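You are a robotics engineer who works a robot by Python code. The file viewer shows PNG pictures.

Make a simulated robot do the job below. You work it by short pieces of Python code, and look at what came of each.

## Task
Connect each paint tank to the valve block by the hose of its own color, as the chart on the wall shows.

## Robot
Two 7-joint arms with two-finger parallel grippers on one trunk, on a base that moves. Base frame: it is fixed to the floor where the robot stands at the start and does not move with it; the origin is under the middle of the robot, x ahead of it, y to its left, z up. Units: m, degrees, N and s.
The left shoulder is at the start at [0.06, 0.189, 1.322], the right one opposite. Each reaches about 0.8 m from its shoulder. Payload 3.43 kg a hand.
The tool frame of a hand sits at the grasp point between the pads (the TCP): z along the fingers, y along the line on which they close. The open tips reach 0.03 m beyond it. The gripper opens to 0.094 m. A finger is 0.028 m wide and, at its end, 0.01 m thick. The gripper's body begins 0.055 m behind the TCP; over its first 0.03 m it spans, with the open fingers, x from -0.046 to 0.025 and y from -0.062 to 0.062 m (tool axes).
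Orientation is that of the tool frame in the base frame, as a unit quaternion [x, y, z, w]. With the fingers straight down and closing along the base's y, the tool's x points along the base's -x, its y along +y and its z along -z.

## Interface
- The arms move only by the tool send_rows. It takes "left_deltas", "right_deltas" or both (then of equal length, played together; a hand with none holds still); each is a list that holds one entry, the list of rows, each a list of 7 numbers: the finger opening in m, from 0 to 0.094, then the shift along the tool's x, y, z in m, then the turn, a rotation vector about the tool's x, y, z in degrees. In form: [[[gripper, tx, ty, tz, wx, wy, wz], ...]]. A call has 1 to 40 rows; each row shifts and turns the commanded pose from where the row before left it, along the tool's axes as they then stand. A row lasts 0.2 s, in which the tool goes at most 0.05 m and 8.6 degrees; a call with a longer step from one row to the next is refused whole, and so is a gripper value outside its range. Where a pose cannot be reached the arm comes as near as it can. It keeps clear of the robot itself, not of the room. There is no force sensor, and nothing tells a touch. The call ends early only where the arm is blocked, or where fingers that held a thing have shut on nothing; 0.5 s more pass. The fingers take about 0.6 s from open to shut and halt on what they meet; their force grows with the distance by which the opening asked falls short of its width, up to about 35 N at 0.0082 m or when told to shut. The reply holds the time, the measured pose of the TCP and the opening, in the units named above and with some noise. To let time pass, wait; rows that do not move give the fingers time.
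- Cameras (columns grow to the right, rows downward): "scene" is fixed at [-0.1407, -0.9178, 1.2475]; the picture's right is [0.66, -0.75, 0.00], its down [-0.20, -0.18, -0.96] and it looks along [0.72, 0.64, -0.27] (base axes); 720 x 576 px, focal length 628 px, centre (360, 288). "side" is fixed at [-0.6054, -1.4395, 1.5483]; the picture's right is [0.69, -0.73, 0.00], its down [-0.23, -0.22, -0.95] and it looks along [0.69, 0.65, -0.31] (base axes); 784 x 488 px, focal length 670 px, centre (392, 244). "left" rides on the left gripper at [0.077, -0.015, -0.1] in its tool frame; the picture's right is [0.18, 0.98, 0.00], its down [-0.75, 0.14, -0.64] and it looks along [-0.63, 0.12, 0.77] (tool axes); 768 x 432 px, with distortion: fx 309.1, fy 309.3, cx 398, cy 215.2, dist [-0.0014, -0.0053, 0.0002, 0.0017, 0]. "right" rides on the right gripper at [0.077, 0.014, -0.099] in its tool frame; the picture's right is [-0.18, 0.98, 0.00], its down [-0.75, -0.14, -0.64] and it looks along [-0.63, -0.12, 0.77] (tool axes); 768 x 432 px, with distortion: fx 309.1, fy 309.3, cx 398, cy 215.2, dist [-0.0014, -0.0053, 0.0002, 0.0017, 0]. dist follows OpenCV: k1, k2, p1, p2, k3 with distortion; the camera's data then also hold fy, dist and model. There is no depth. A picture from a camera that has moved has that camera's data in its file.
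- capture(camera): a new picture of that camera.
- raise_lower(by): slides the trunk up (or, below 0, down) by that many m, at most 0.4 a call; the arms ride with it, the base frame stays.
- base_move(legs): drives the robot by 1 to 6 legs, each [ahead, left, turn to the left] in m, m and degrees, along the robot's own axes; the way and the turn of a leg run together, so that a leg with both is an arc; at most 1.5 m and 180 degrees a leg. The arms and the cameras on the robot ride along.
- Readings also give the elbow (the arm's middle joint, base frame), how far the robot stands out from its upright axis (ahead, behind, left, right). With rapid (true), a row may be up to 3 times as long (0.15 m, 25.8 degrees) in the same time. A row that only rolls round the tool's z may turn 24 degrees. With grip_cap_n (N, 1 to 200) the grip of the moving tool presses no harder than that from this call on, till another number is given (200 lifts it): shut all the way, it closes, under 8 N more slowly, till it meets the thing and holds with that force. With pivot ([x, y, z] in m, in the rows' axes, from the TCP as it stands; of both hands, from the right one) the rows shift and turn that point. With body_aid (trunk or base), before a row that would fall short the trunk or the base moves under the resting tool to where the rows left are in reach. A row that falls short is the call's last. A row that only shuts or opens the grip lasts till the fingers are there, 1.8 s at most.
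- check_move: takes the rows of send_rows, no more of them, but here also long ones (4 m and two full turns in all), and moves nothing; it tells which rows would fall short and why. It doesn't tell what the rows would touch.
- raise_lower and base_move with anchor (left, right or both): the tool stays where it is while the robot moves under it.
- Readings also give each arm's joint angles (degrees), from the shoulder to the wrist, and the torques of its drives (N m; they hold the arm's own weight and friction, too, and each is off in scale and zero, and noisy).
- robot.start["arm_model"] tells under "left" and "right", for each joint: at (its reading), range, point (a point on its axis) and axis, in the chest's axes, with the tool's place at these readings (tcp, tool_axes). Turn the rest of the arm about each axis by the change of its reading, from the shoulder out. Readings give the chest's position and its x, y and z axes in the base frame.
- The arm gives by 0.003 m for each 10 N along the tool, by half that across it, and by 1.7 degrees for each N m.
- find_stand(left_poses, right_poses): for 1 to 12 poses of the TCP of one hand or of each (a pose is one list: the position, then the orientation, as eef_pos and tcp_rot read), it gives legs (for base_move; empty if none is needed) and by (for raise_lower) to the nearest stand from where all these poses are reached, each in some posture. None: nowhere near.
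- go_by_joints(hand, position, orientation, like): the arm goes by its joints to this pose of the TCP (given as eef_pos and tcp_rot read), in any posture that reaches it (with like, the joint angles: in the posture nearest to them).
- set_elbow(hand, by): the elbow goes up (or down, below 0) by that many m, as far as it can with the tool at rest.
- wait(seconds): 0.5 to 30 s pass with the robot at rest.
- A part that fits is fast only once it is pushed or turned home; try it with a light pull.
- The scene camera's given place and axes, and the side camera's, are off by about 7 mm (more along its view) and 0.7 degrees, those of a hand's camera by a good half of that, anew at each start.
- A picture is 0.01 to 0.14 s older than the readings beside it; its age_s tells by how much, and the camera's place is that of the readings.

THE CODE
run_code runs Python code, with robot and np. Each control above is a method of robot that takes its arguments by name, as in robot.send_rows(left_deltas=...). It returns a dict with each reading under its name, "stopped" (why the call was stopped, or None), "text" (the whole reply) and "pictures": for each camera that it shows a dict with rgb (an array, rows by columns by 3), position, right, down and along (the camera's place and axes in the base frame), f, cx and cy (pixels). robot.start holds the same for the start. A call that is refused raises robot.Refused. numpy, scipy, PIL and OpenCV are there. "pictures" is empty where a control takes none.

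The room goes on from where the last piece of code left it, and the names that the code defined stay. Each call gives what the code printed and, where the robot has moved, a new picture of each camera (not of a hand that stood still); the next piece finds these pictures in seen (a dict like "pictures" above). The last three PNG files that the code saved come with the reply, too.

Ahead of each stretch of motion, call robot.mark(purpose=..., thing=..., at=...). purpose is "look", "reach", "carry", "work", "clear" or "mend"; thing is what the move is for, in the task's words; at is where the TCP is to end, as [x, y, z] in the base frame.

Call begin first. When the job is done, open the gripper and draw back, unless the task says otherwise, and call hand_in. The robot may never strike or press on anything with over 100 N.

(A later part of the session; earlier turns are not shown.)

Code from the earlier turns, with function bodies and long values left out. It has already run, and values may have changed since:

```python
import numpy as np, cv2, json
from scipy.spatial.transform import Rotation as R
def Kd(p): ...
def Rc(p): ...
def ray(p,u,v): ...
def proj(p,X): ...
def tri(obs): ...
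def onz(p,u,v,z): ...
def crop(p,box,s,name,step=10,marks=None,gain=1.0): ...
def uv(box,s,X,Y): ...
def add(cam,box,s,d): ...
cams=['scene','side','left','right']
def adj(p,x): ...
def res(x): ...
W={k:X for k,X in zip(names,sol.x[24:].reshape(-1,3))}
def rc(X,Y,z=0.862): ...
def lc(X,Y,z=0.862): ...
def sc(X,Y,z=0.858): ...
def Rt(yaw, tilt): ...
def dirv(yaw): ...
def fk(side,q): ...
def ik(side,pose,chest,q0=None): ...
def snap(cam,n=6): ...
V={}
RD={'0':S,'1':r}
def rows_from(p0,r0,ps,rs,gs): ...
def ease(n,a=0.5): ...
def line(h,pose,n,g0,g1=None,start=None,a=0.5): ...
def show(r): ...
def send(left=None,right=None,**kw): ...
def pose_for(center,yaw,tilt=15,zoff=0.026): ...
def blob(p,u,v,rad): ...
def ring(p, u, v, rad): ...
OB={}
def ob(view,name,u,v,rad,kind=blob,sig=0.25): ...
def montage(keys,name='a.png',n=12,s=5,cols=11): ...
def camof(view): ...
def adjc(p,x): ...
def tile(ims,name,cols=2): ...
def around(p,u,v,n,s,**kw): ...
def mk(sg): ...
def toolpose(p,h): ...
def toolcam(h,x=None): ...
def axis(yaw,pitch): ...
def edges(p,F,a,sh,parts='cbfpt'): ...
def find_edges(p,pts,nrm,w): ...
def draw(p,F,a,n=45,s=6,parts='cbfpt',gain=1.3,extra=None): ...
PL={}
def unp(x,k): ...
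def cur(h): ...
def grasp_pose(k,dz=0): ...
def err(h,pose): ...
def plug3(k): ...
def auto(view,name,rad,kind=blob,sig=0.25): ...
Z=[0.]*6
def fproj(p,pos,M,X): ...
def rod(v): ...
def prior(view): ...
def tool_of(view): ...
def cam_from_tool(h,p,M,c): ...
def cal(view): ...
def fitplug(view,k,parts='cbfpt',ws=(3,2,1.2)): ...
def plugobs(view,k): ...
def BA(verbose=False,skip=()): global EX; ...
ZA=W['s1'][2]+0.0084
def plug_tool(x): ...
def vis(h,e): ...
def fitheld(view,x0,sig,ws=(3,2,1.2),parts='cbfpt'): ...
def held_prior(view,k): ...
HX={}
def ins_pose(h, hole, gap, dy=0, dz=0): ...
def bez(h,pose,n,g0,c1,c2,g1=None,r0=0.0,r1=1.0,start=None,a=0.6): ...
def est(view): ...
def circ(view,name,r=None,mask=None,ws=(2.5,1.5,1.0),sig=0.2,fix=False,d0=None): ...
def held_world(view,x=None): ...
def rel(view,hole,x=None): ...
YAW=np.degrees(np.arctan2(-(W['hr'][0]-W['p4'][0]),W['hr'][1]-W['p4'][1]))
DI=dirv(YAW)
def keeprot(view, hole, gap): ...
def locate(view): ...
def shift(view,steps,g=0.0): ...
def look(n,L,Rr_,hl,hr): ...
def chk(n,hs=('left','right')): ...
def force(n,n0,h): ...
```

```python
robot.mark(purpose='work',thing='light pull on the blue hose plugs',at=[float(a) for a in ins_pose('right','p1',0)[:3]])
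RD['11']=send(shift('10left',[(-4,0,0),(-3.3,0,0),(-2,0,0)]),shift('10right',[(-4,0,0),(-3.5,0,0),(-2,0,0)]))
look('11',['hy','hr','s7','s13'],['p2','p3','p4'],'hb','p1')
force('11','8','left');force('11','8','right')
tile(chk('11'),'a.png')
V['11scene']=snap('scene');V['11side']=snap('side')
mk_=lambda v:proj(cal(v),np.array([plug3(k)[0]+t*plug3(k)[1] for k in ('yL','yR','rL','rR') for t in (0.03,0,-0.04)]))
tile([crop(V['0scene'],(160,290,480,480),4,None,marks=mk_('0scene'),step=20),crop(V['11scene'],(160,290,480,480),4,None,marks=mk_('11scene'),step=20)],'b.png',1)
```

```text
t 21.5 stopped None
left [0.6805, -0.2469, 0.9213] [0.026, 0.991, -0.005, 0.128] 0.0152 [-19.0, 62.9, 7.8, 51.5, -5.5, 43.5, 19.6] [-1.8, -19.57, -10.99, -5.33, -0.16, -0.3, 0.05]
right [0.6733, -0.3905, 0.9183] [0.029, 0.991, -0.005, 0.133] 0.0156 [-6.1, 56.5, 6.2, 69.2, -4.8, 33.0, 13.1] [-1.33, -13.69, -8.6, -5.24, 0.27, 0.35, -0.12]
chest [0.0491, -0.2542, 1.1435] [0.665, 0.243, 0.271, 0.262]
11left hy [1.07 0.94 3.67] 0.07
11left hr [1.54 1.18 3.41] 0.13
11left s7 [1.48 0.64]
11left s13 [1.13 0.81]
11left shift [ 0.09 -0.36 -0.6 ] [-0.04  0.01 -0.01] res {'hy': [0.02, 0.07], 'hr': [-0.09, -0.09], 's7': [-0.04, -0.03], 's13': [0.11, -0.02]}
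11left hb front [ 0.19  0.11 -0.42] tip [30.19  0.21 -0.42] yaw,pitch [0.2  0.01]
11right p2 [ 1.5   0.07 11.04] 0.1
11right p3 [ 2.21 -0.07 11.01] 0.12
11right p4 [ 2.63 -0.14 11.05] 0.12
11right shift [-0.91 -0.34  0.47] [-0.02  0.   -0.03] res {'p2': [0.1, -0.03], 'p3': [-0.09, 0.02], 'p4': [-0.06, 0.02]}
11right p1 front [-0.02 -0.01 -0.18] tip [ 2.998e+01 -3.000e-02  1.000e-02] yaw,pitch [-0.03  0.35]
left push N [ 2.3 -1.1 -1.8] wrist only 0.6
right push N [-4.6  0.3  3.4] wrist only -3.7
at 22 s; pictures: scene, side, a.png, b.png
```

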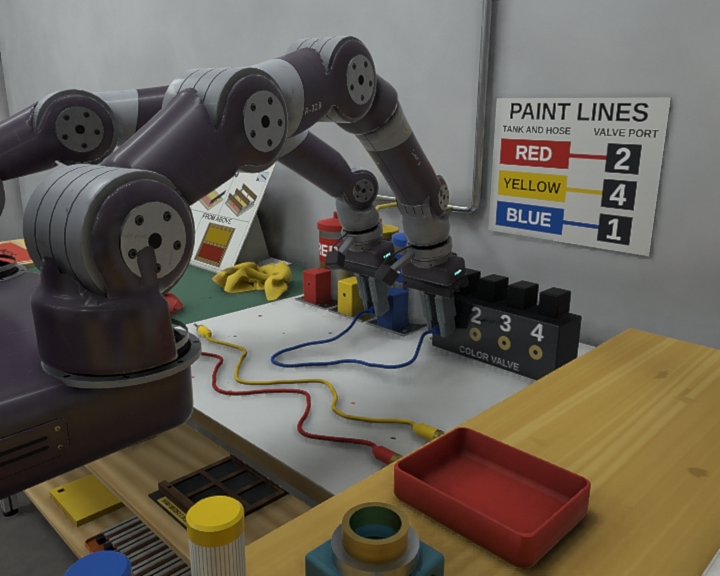

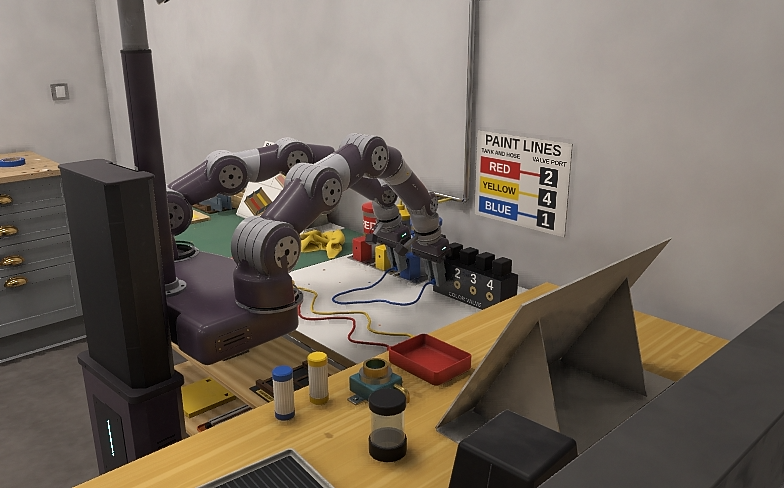

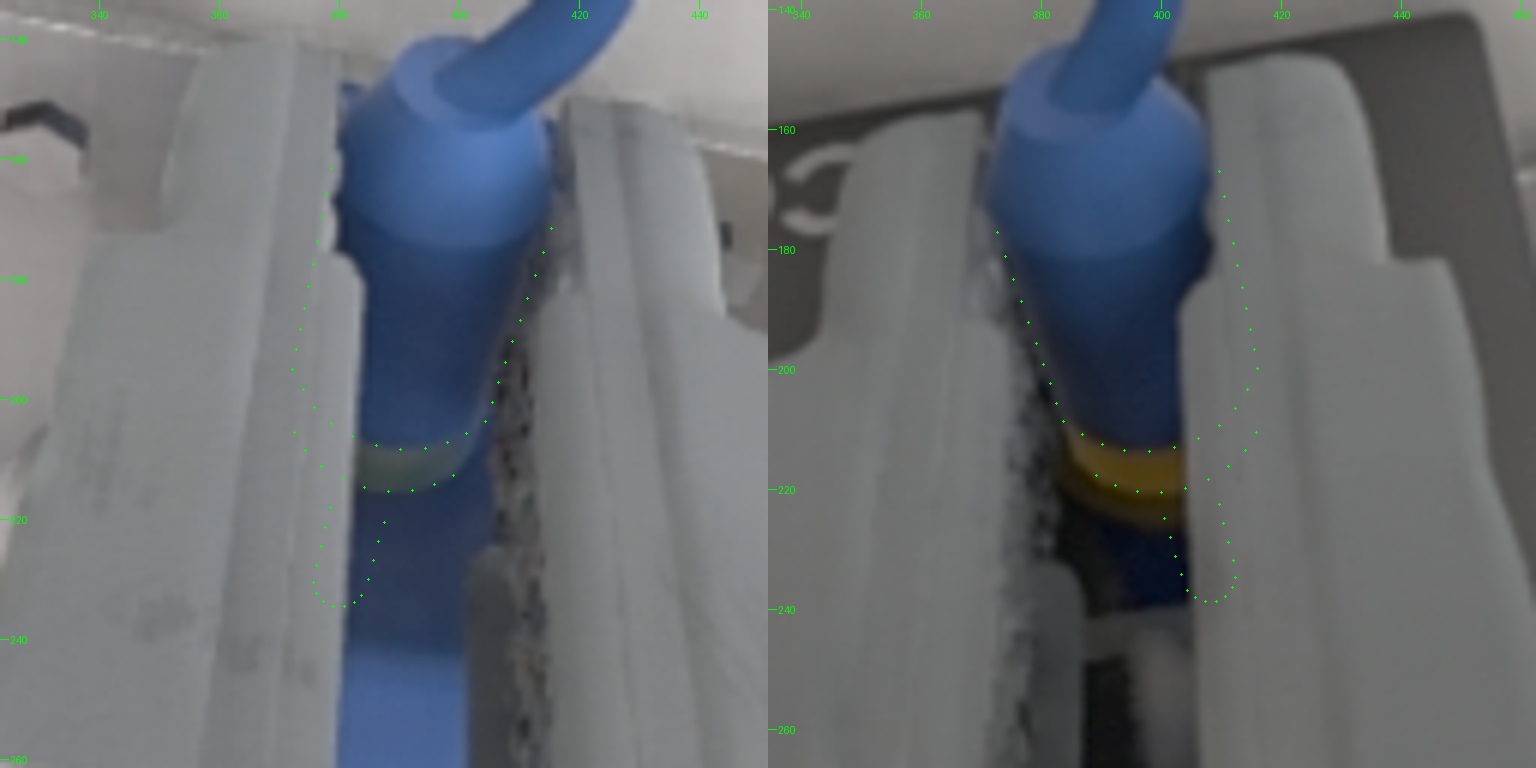

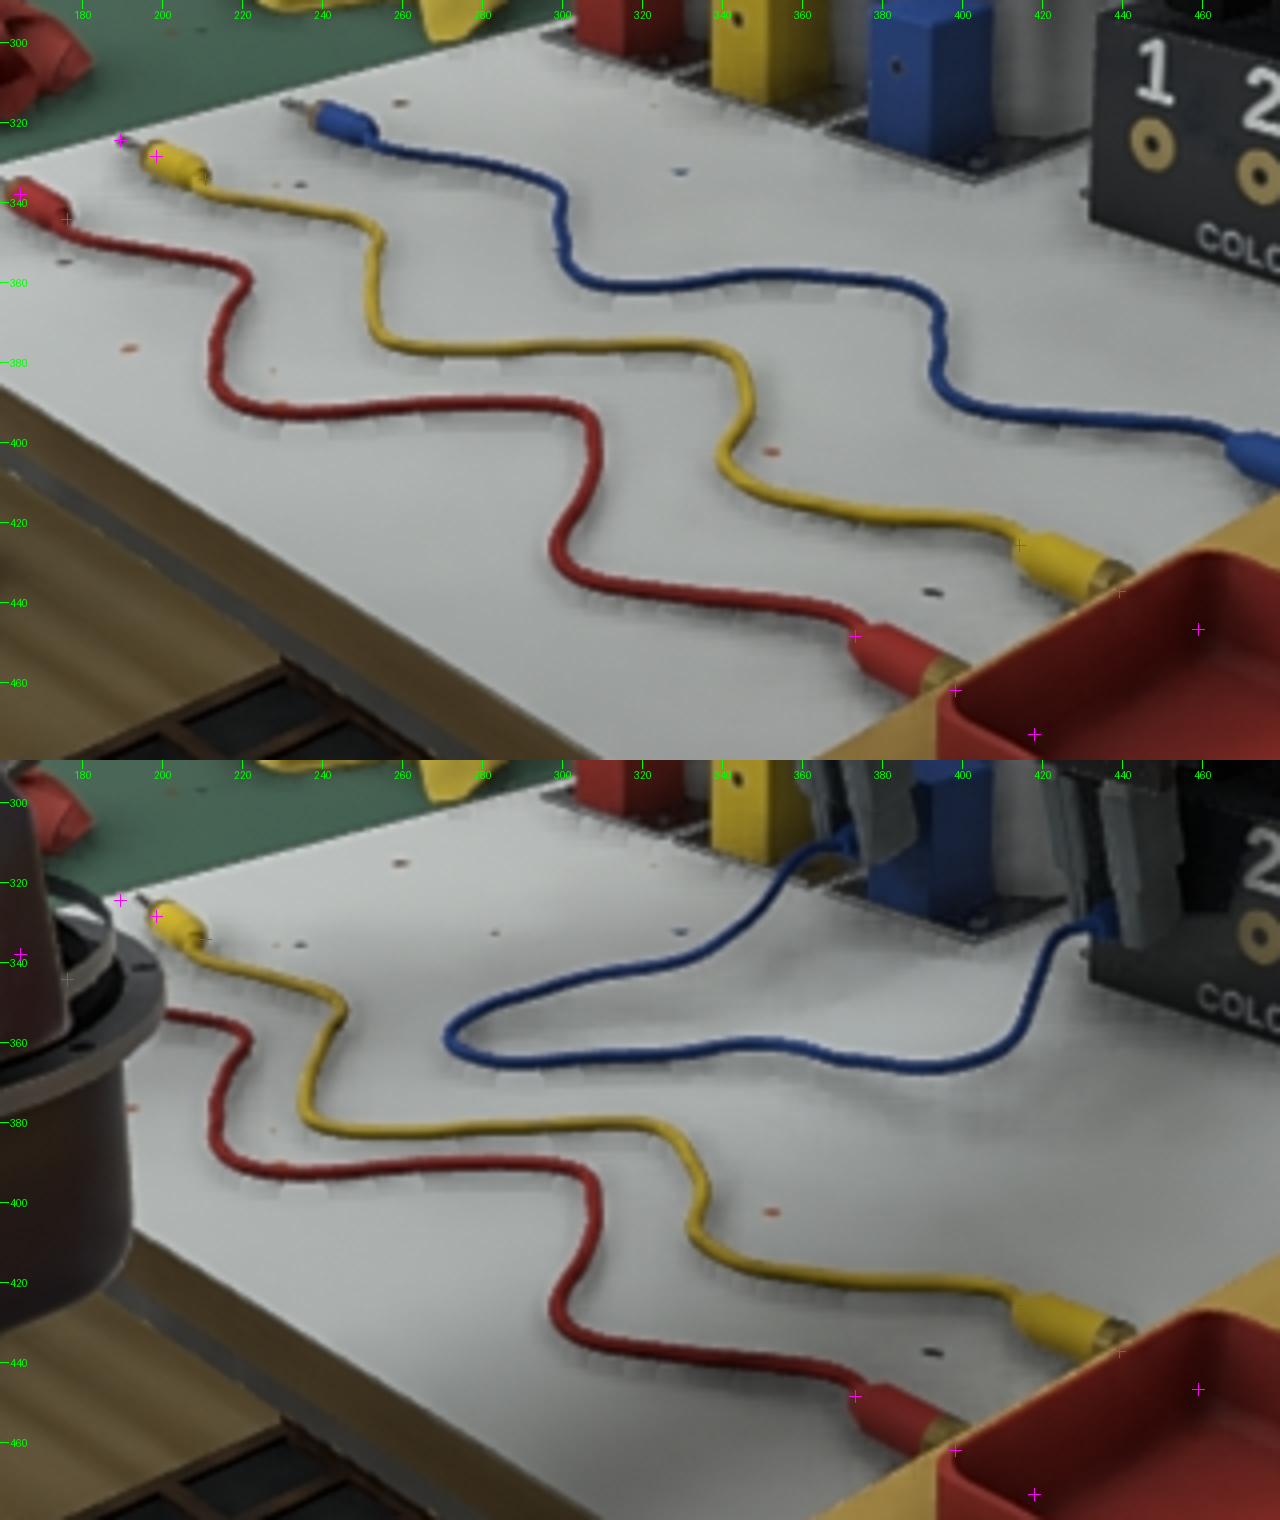

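```python
RD['12']=send(shift('11left',[(-2,0,0)]))
look('12',['hy','hr','s7','s13'],['p2','p3','p4'],'hb','p1')
force('12','8','left');force('12','8','right')
cs=cal('11scene')
for k,(a,b,d) in dict(yL=((140,898-760),(194,942-760),0.028),yR=((1123,1342-760),(1018,1305-760),0.0)).items():
    A=onz(cs,*uv((160,290),4,*a),ZA);B=onz(cs,*uv((160,290),4,*b),ZA);u=(A-B)/np.linalg.norm(A-B);print(k,A-d*u,np.degrees(np.arctan2(u[1],u[0])),np.linalg.norm(A-B),PL[k])
```

```text
t 22.1 stopped None
left [0.6799, -0.2471, 0.9192] [0.025, 0.991, -0.007, 0.131] 0.0152 [-19.2, 61.8, 8.6, 52.7, -5.9, 42.1, 20.2] [-3.15, -18.87, -8.87, -2.84, 0.18, 1.44, 0.04]
right [0.6733, -0.3906, 0.9183] [0.029, 0.991, -0.004, 0.133] 0.0156 [-6.1, 55.9, 6.4, 69.9, -4.8, 32.5, 13.1] [-1.8, -13.53, -8.26, -4.96, 0.22, 0.15, -0.09]
chest [0.0512, -0.2521, 1.1423] [0.665, 0.243, 0.271, 0.262]
12left hy [ 0.85 -0.49  3.65] 0.08
12left hr [ 0.18 -0.57  3.38] 0.15
12left s7 [1.42 0.24]
12left s13 [ 0.59 -0.23]
12left shift [-0.13 -0.77  0.46] [ 0.02 -0.01  0.03] res {'hy': [-0.01, 0.03], 'hr': [0.05, 0.05], 's7': [-0.14, -0.08], 's13': [0.04, 0.01]}
12left hb front [ 0.11  0.11 -0.42] tip [30.11  0.28 -0.21] yaw,pitch [0.33 0.41]
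12right p2 [ 1.43  0.19 11.04] 0.09
12right p3 [ 2.14 -0.02 11.02] 0.11
12right p4 [ 2.47 -0.08 11.05] 0.14
12right shift [-0.88 -0.33  0.4 ] [-0.03  0.   -0.02] res {'p2': [0.1, -0.06], 'p3': [-0.12, 0.05], 'p4': [-0.03, 0.02]}
12right p1 front [ 0.06 -0.07 -0.21] tip [ 3.006e+01 -6.000e-02 -2.000e-02] yaw,pitch [0.01 0.37]
left push N [-7.5 -0.3  0.5] wrist only -7.7
right push N [-4.8  1.   3. ] wrist only -2.7
yL [ 0.47249817 -0.01469714  0.85857663] 74.85457795756912 0.06835363498541035 [ 4.69906499e-01 -1.44725072e-02  8.66114530e+01]
yR [ 0.44313224 -0.55286014  0.85857663] -85.83214616687282 0.03784655970461841 [  0.43740936  -0.55534115 -94.68254533]
at 22 s; pictures: scene, side
```

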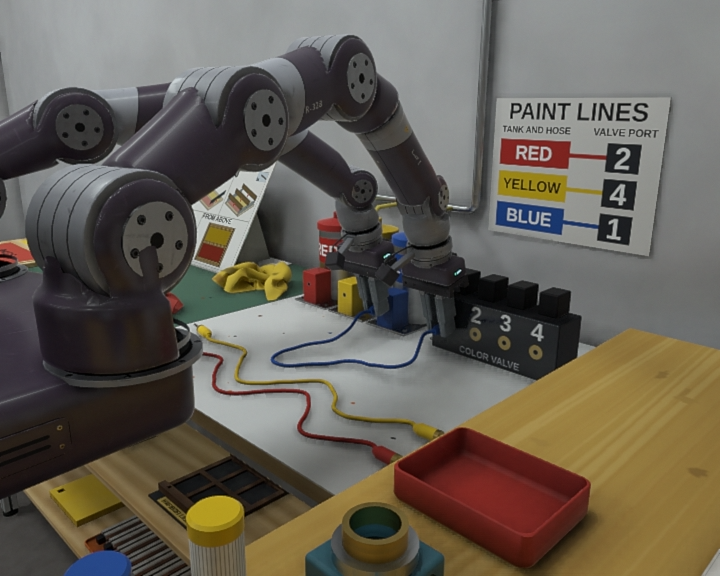

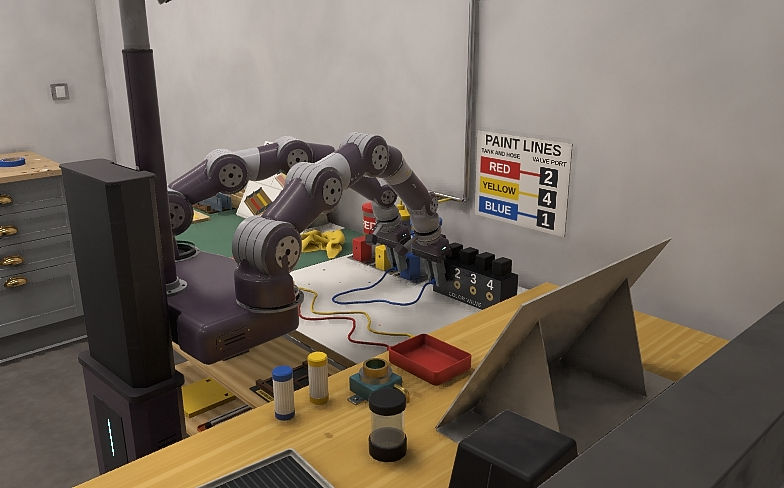

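```python
PL['yL']=np.array([0.4725,-0.0147,75.5]);PL['yR']=np.array([0.443,-0.554,-87.])
robot.mark(purpose='clear',thing='blue hose',at=[float(a) for a in est('12right')[0]])
RD['13']=send([[0.036]+Z],[[0.036]+Z])
for c in ('left','right'): V['13'+c]=snap(c,3)
def goto_plugs(n0,kl,kr,n=17,dz=0.04):
    pl,pr=grasp_pose(kl,dz),grasp_pose(kr,dz)
    Lr=bez('left',pl,n,0.036,np.array([-.04,0,.09]),np.array([0.02,-0.02,.04]),r0=.17,start=est(n0+'left'))
    Rr=bez('right',pr,n,0.036,np.array([-.04,0,.09]),np.array([0.02,0.02,.04]),r0=.17,start=est(n0+'right'))
    print([ (np.linalg.norm(np.array(a)[:,4:],axis=1).max(),np.linalg.norm(np.array(a)[:,1:4],axis=1).max()) for a in (Lr,Rr)])
    c=robot.check_move(left_deltas=[Lr],right_deltas=[Rr])['text'];print(c)
    return Lr,Rr,c.startswith('every')
Lr,Rr,ok=goto_plugs('13','yL','yR',16)
if ok and min(RD['13']['left_opening'],RD['13']['right_opening'])>0.03:
    robot.mark(purpose='reach',thing='both ends of the yellow hose',at=[float(a) for a in grasp_pose('yR')[:3]])
    RD['14']=send(Lr,Rr)
    for c in cams: V['14'+c]=snap(c)
    tile([draw(cal('14left'),*plug3('yL'),n=70,s=5),draw(cal('14right'),*plug3('yR'),n=70,s=5)],'a.png')
```

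```text
t 22.9 stopped None
left [0.6757, -0.2474, 0.9198] [0.025, 0.992, -0.003, 0.127] 0.0362 [-19.3, 62.1, 8.4, 52.5, -6.2, 42.8, 20.5] [-1.97, -20.89, -11.06, -5.04, -0.19, -0.12, 0.0]
right [0.6703, -0.3913, 0.9199] [0.029, 0.991, -0.004, 0.132] 0.0356 [-6.1, 56.0, 6.4, 69.8, -4.6, 32.7, 13.0] [-0.52, -13.58, -8.74, -6.14, -0.06, -0.43, -0.03]
chest [0.0486, -0.2517, 1.1432] [0.662, 0.243, 0.272, 0.261]
[(np.float64(6.777934712456426), np.float64(0.03238675455439051)), (np.float64(7.222843859374305), np.float64(0.028706285662348015))]
every row is in reach
t 26.7 stopped None
left [0.4652, -0.0399, 0.9257] [-0.606, 0.785, 0.078, 0.104] 0.0362 [-4.5, 16.0, 42.1, 96.2, -34.1, 26.8, 110.8] [-1.93, -12.73, -9.07, -3.29, -0.15, 0.35, -0.09]
right [0.44, -0.5272, 0.9222] [0.682, 0.719, -0.092, 0.096] 0.0356 [5.6, 19.9, 34.0, 104.7, -39.9, 24.1, 118.3] [-0.9, -8.69, -7.15, -4.16, -0.13, -0.08, -0.09]
chest [0.0463, -0.2519, 1.1463] [0.469, 0.243, 0.259, 0.305]
at 27 s; pictures: scene, right, left, side, a.png
```

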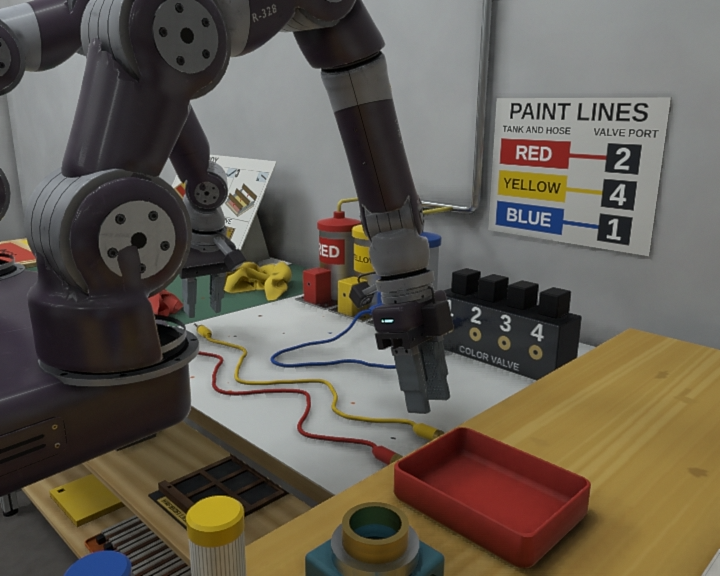

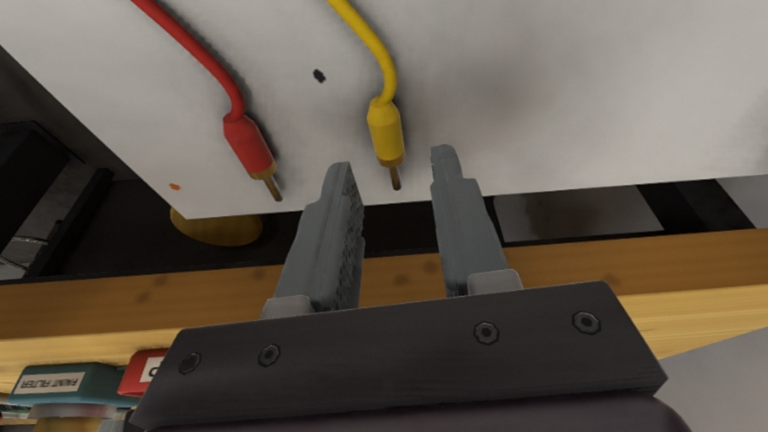

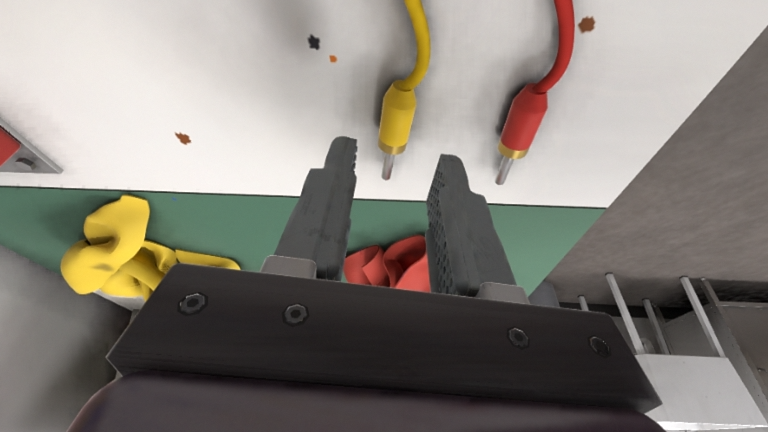

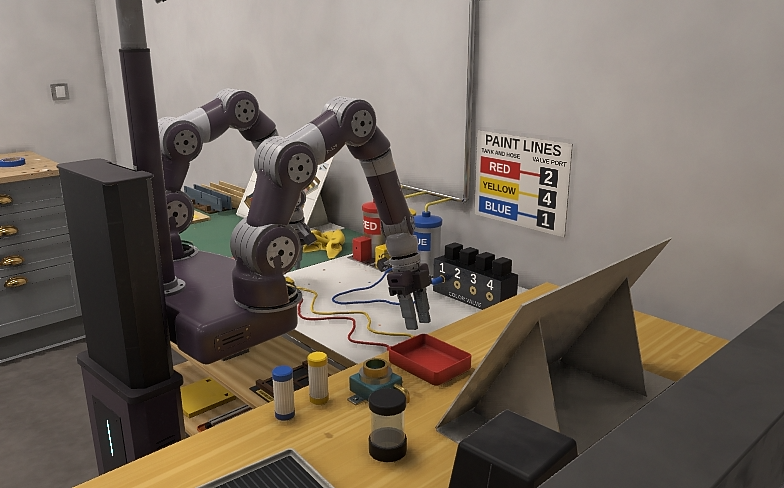

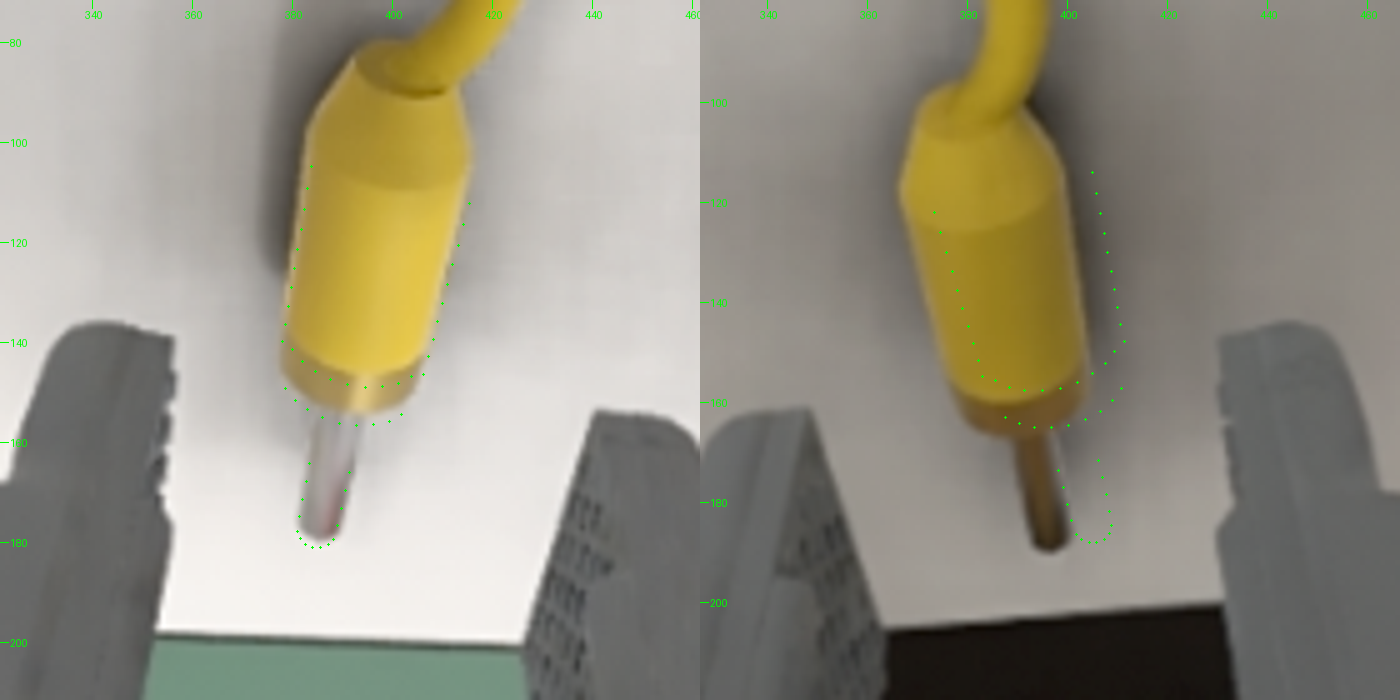

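```python
auto('14left','s1',12);auto('14left','s2',11);auto('14left','s8',7);ob('14left','s4',586,24,11);auto('14right','s6',11);auto('14right','s9',8)
locate('14left');locate('14right')
def init_plug(view,k,t,b):
    T=onz(cal(view),*t,ZA);B=onz(cal(view),*b,ZA);a=(T-B)/np.linalg.norm(T-B);F=T-a*0.0276;PL[k]=np.array([F[0],F[1],np.degrees(np.arctan2(a[1],a[0]))])
init_plug('14left','yL',(385.6,175.5),(399,102));init_plug('14right','yR',(396.2,186),(382.6,116))
for v,k in (('14left','yL'),('14right','yR'),('14left','rL'),('14right','rR')):
    x,e=fitplug(v,k);print(k,PL[k].round(4),x.round(4),e);PL[k]=x
tile([draw(cal(v),*plug3(k),n=60,s=4) for v,k in (('14left','yL'),('14right','yR'),('14left','rL'),('14right','rR'))],'a.png')
BACK=0.0188
gl,gr=grasp_pose('yL',0.0002),grasp_pose('yR',0.0002);print(gl,gr)
robot.mark(purpose='reach',thing='both ends of the yellow hose',at=[float(a) for a in gr[:3]])
RD['15']=send(bez('left',gl,5,0.036,np.zeros(3),np.array([0,0,.02]),start=est('14left')),bez('right',gr,5,0.036,np.zeros(3),np.array([0,0,.02]),start=est('14right')))
for c in ('left','right'): V['15'+c]=snap(c)
print(est('15left')[0]-gl[:3],est('15right')[0]-gr[:3])
```

```text
14left s1 [-0.07  0.28]
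14left s2 [0.25 0.04]
14left s8 [0.4  0.19]
14right s6 [-0.63 -1.4 ]
14right s9 [-1.02 -1.12]
14left shift [ 1.44  1.66 -3.4 ] [ 0.07 -0.19 -0.15] res {'s1': [-0.9, 0.99], 's2': [0.48, -0.45], 's8': [0.77, -0.24], 's4': [-4.27, 0.19]}
14right shift [ 0.18 -0.6   0.23] [-0.01  0.01  0.04] res {'s6': [-0.05, -0.05], 's9': [0.13, 0.17]}
yL [ 4.73500e-01 -1.83000e-02  7.66121e+01] [ 4.73500e-01 -1.79000e-02  7.65595e+01] 0.4439607815971734
yR [  0.4386  -0.5556 -89.8827] [  0.4387  -0.5559 -89.9488] 0.3194642105539806
rL [ 4.02800e-01 -1.18000e-02  8.57154e+01] [ 4.0510e-01 -1.2900e-02  8.6028e+01] 0.45658913995427475
rR [  0.3605  -0.552  -95.6683] [  0.3605  -0.5522 -95.4626] 0.40679965634082665
[np.float64(0.4675152857257492), np.float64(-0.042924906142786844), np.float64(0.8844702609011846), np.float64(-0.614201726524568), np.float64(0.7782796106019829), np.float64(0.08086119131945005), np.float64(0.10246245455709693)] [np.float64(0.43872330548625815), np.float64(-0.5301724589640084), np.float64(0.8844702609011846), np.float64(0.7007441781895954), np.float64(0.7013704512437936), np.float64(-0.09225472122848741), np.float64(0.09233717164024426)]
t 28.1 stopped None
left [0.4677, -0.0456, 0.8879] [-0.614, 0.779, 0.081, 0.097] 0.0362 [-5.2, 21.5, 45.1, 91.3, -36.5, 24.7, 115.6] [-1.79, -14.14, -8.7, -2.57, -0.22, 0.27, -0.04]
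right [0.4389, -0.5308, 0.884] [0.702, 0.7, -0.093, 0.092] 0.0356 [6.2, 24.0, 39.4, 99.4, -44.7, 21.5, 126.2] [0.12, -9.0, -6.87, -3.11, -0.22, -0.03, -0.09]
chest [0.0466, -0.2519, 1.1463] [0.472, 0.243, 0.26, 0.307]
[ 1.22583913e-05 -2.20182998e-03  2.99352709e-03] [ 0.00044385 -0.00013547 -0.00057409]
at 28 s; pictures: scene, right, left, side, a.png
```

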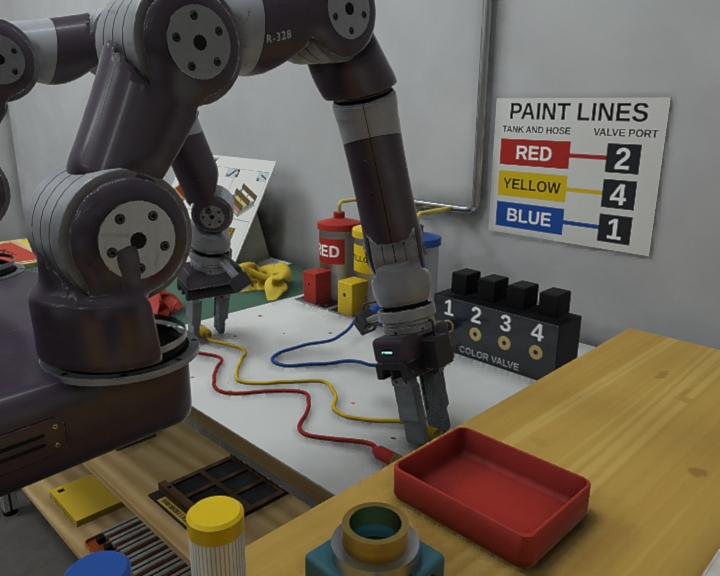

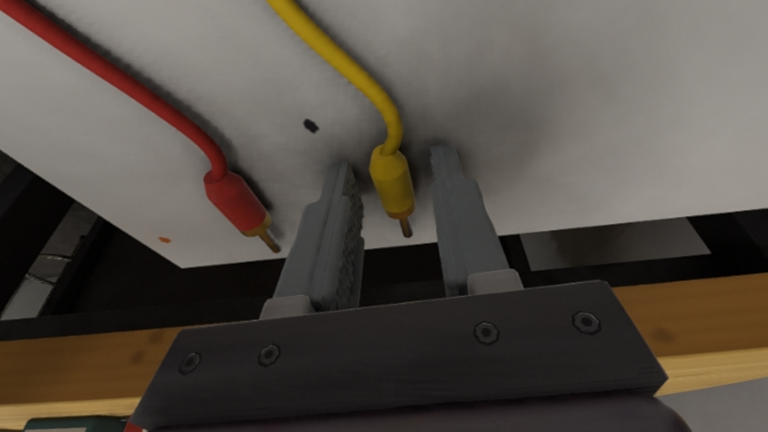

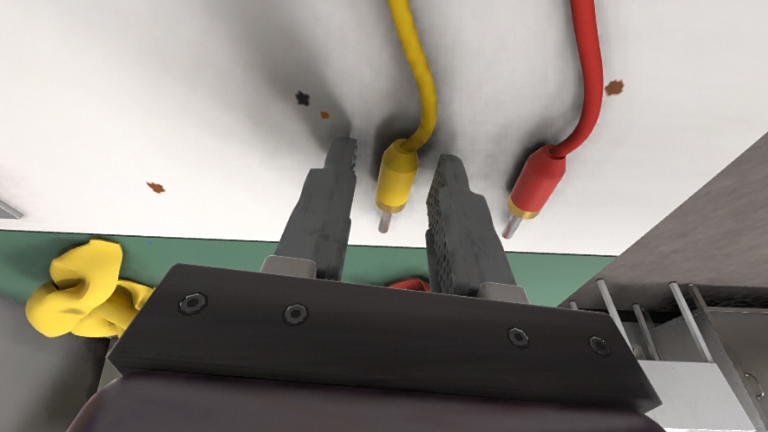

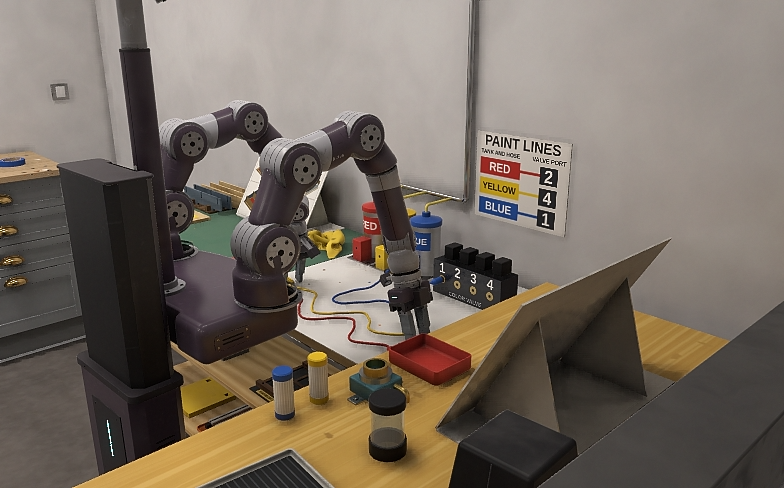

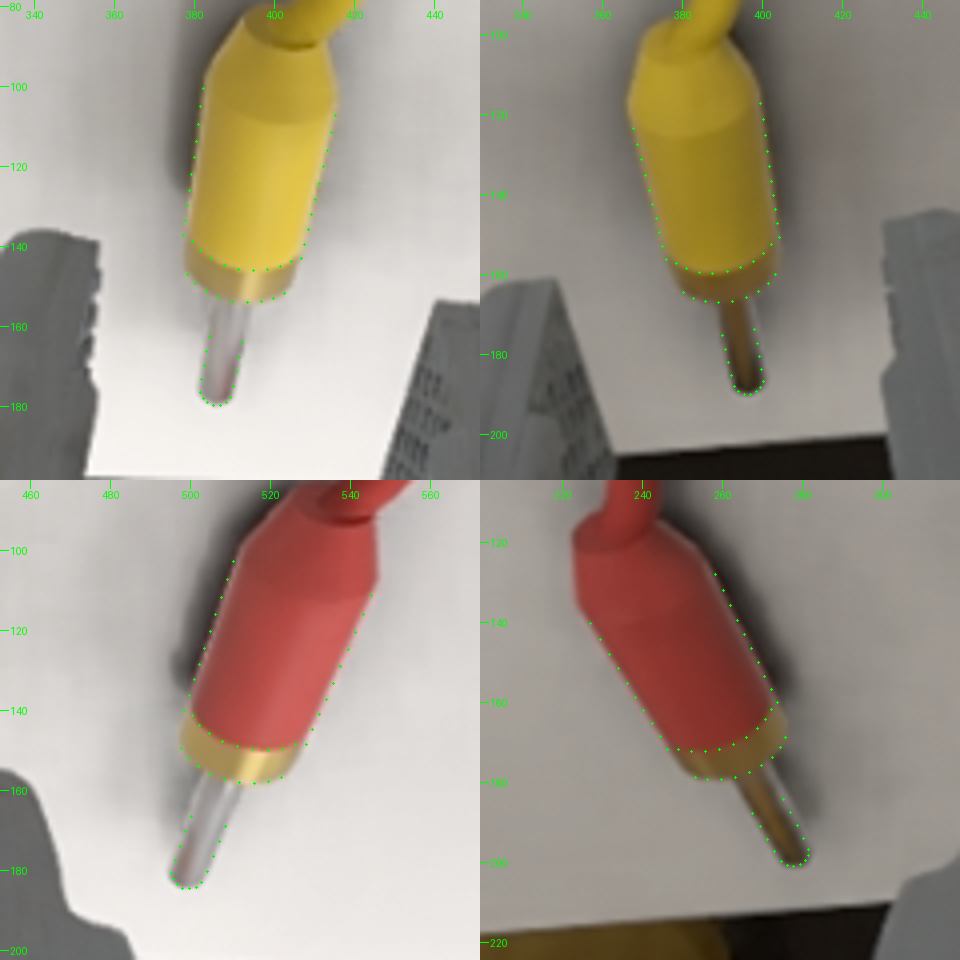

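```python
del W['s4'];locate('14left');W['s4']=onz(cal('14left'),*OB[('14left','s4')][:2],W['s1'][2])
def tabloc(n):
    for f,r_ in (('s1',13),('s2',12),('s8',7),('s4',11)): auto(n+'left',f,r_)
    for f,r_ in (('s6',12),('s9',9)): auto(n+'right',f,r_)
    locate(n+'left');locate(n+'right')
tabloc('15')
for v,k in (('14left','yL'),('14left','rL'),('15left','yL'),('15right','yR')):
    x,e=fitplug(v,k,ws=(4,3,2,1.2));print(v,k,PL[k].round(4),x.round(4),e);PL[k]=x
gl,gr=grasp_pose('yL',-0.0002),grasp_pose('yR',-0.0002)
el=est('15left')[0]-gl[:3];print(el,est('15right')[0]-gr[:3])
assert np.abs(el).max()<0.0045
RD['16']=send(line('left',gl,1,0.030,start=est('15left'))+[[0.0]+Z],[[0.030]+Z,[0.0]+Z])
for c in ('left','right'): V['16'+c]=snap(c)
tabloc('16');ims=[]
for h,k in (('left','yL'),('right','yR')):
    HX[h],im=fitheld('16'+h,held_prior('16'+h,k),np.array([.0004,.0005,.0003,.5,.7]));ims.append(im)
tile(ims,'a.png')
```

```text
14left shift [ 0.22  0.06 -0.26] [-0.    0.01  0.01] res {'s1': [0.08, -0.08], 's2': [0.02, 0.08], 's8': [-0.11, -0.05]}
15left s1 [-0.05  0.58]
15left s2 [0.05 0.99]
15left s8 [0.02 0.95]
15left s4 [-0.15  1.09]
15right s6 [-0.52 -0.71]
15right s9 [-0.37 -0.93]
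15left shift [-0.01 -0.27 -0.27] [-0.    0.    0.01] res {'s1': [0.06, 0.05], 's2': [-0.03, -0.04], 's8': [-0.01, -0.04], 's4': [0.0, 0.0]}
15right shift [ 0.22 -0.14  0.35] [-0.01  0.03  0.02] res {'s6': [0.0, -0.09], 's9': [0.05, 0.21]}
14left yL [ 4.73500e-01 -1.79000e-02  7.65595e+01] [ 4.72500e-01 -1.67000e-02  7.67813e+01] 0.42856751368686596
14left rL [ 4.0510e-01 -1.2900e-02  8.6028e+01] [ 4.02400e-01 -1.15000e-02  8.62042e+01] 0.42493361378456895
15left yL [ 4.72500e-01 -1.67000e-02  7.67813e+01] [ 4.72600e-01 -1.66000e-02  7.68566e+01] 0.5168438931467242
15right yR [  0.4387  -0.5559 -89.9488] [  0.4386  -0.5559 -90.099 ] 0.4438944620156214
[ 0.00078803 -0.00378965  0.00312704] [ 0.00072468 -0.00026322  0.00017986]
t 29.2 stopped None
left [0.4664, -0.0403, 0.8837] [-0.619, 0.774, 0.082, 0.102] 0.0158 [-4.9, 21.4, 46.4, 90.5, -38.6, 24.5, 117.9] [-1.96, -13.87, -8.91, -2.83, -0.16, 0.35, -0.06]
right [0.4387, -0.5308, 0.8845] [0.702, 0.7, -0.094, 0.09] 0.0157 [6.2, 24.0, 39.1, 99.5, -44.3, 21.6, 125.8] [-0.64, -9.05, -6.97, -3.58, -0.17, 0.05, 0.0]
chest [0.0465, -0.2519, 1.1463] [0.471, 0.243, 0.259, 0.308]
16left s1 [1.88 1.67]
16left s2 [1.38 2.17]
16left s8 [1.11 1.99]
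16left s4 [-0.8   1.27]
16right s6 [-0.63 -0.89]
16right s9 [-0.77 -0.97]
16left shift [ 0.3  -0.87  0.09] [-0.02  0.07 -0.1 ] res {'s1': [-0.03, -0.19], 's2': [-0.09, -0.05], 's8': [-0.0, -0.12], 's4': [0.07, 0.26]}
16right shift [ 0.22 -0.3   0.26] [-0.01  0.02  0.04] res {'s6': [-0.04, -0.1], 's9': [0.12, 0.22]}
prior [ 25.47   0.32 -25.49] [-0.32 -0.08]
16left F [ 25.31   0.19 -25.57] yaw,pitch [-0.25 -0.04] tip [ 5.531e+01  5.000e-02 -2.559e+01] rms 1.02 17
prior [ 25.19  -0.36 -26.07] [0.02 0.01]
16right F [ 24.92  -0.44 -26.25] yaw,pitch [ 0.37 -0.23] tip [ 54.92  -0.25 -26.37] rms 1.47 15
at 29 s; pictures: scene, right, left, side, a.png
```

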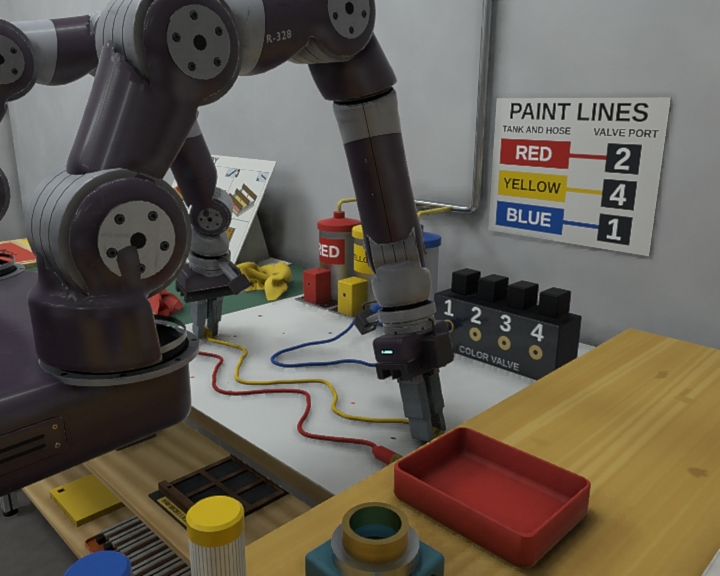

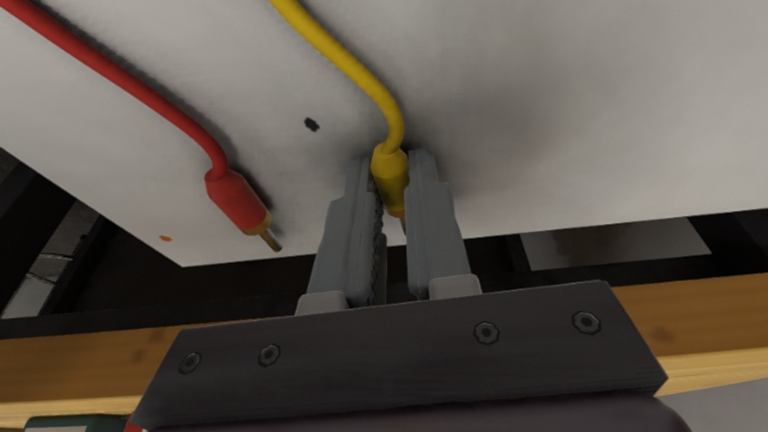

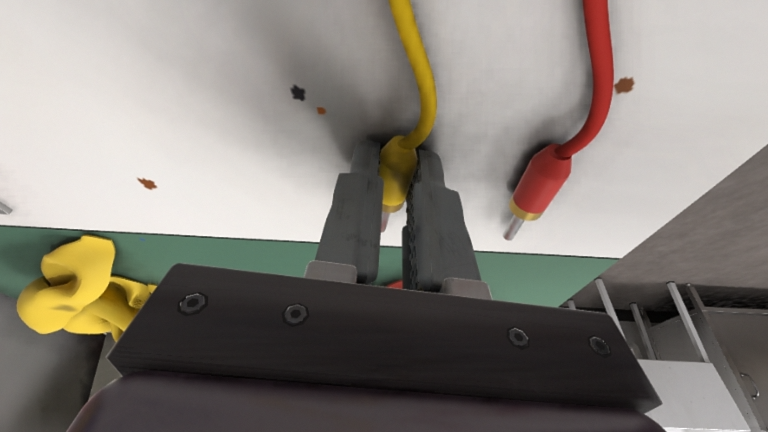

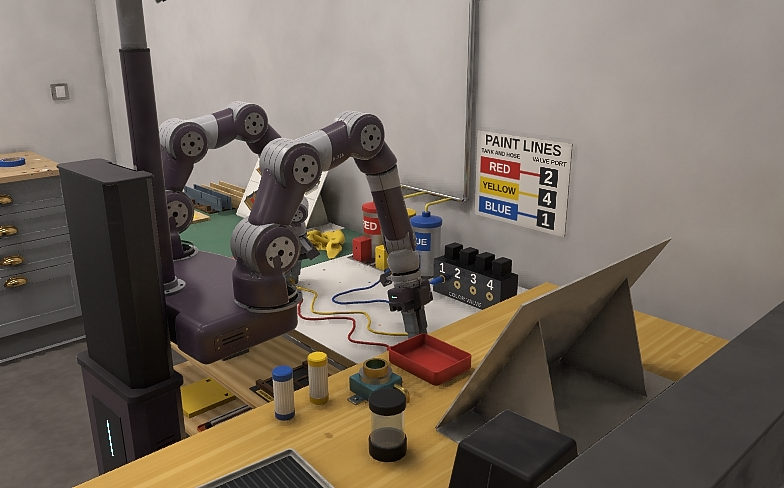

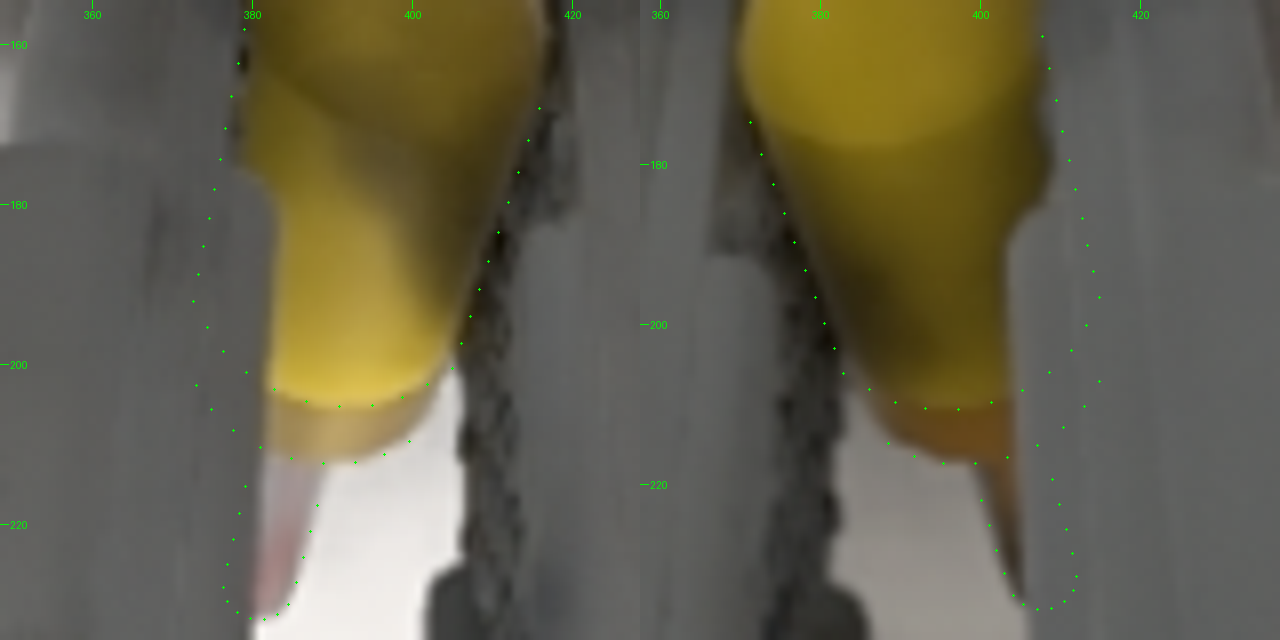

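```python
il,ir=ins_pose('left','hy',0.038),ins_pose('right','p4',0.038)
Lr=bez('left',il,17,0,np.array([0,-.03,.2]),np.array([-.07,0,.07]),r0=.08,r1=.9,start=est('16left'),a=.8);Rr=bez('right',ir,17,0,np.array([0,0.01,.2]),np.array([-.07,0,.07]),r0=.08,r1=.9,start=est('16right'),a=.8)
print([ (np.linalg.norm(np.array(a)[:,4:],axis=1).max(),np.linalg.norm(np.array(a)[:,1:4],axis=1).max()) for a in (Lr,Rr)])
c=robot.check_move(left_deltas=[Lr],right_deltas=[Rr])['text'];print(c)
if c.startswith('every'):
    robot.mark(purpose='carry',thing='yellow hose: one end to the yellow tank, one to valve port 4',at=[float(a) for a in ir[:3]])
    RD['17']=send(Lr,Rr)
    for c in cams: V['17'+c]=snap(c)
    tile(chk('17'),'a.png')
```

```text
[(np.float64(6.653865442543859), np.float64(0.02382721303892908)), (np.float64(7.089422081298096), np.float64(0.02289077344687226))]
every row is in reach
t 33.1 stopped None
left [0.65, -0.1418, 0.9205] [0.029, 0.991, -0.004, 0.131] 0.0156 [-8.6, 47.4, 19.0, 67.9, -2.5, 30.4, 7.3] [-2.19, -19.03, -10.51, -4.49, -0.2, -0.18, -0.05]
right [0.6244, -0.5497, 0.9214] [0.037, 0.99, -0.005, 0.135] 0.0157 [12.8, 47.8, 11.5, 80.1, 5.4, 25.2, -13.2] [-0.36, -12.26, -8.53, -5.85, 0.06, -0.47, -0.08]
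chest [0.0476, -0.2516, 1.1452] [0.635, 0.243, 0.263, 0.347]
at 33 s; pictures: scene, right, left, side, a.png
```

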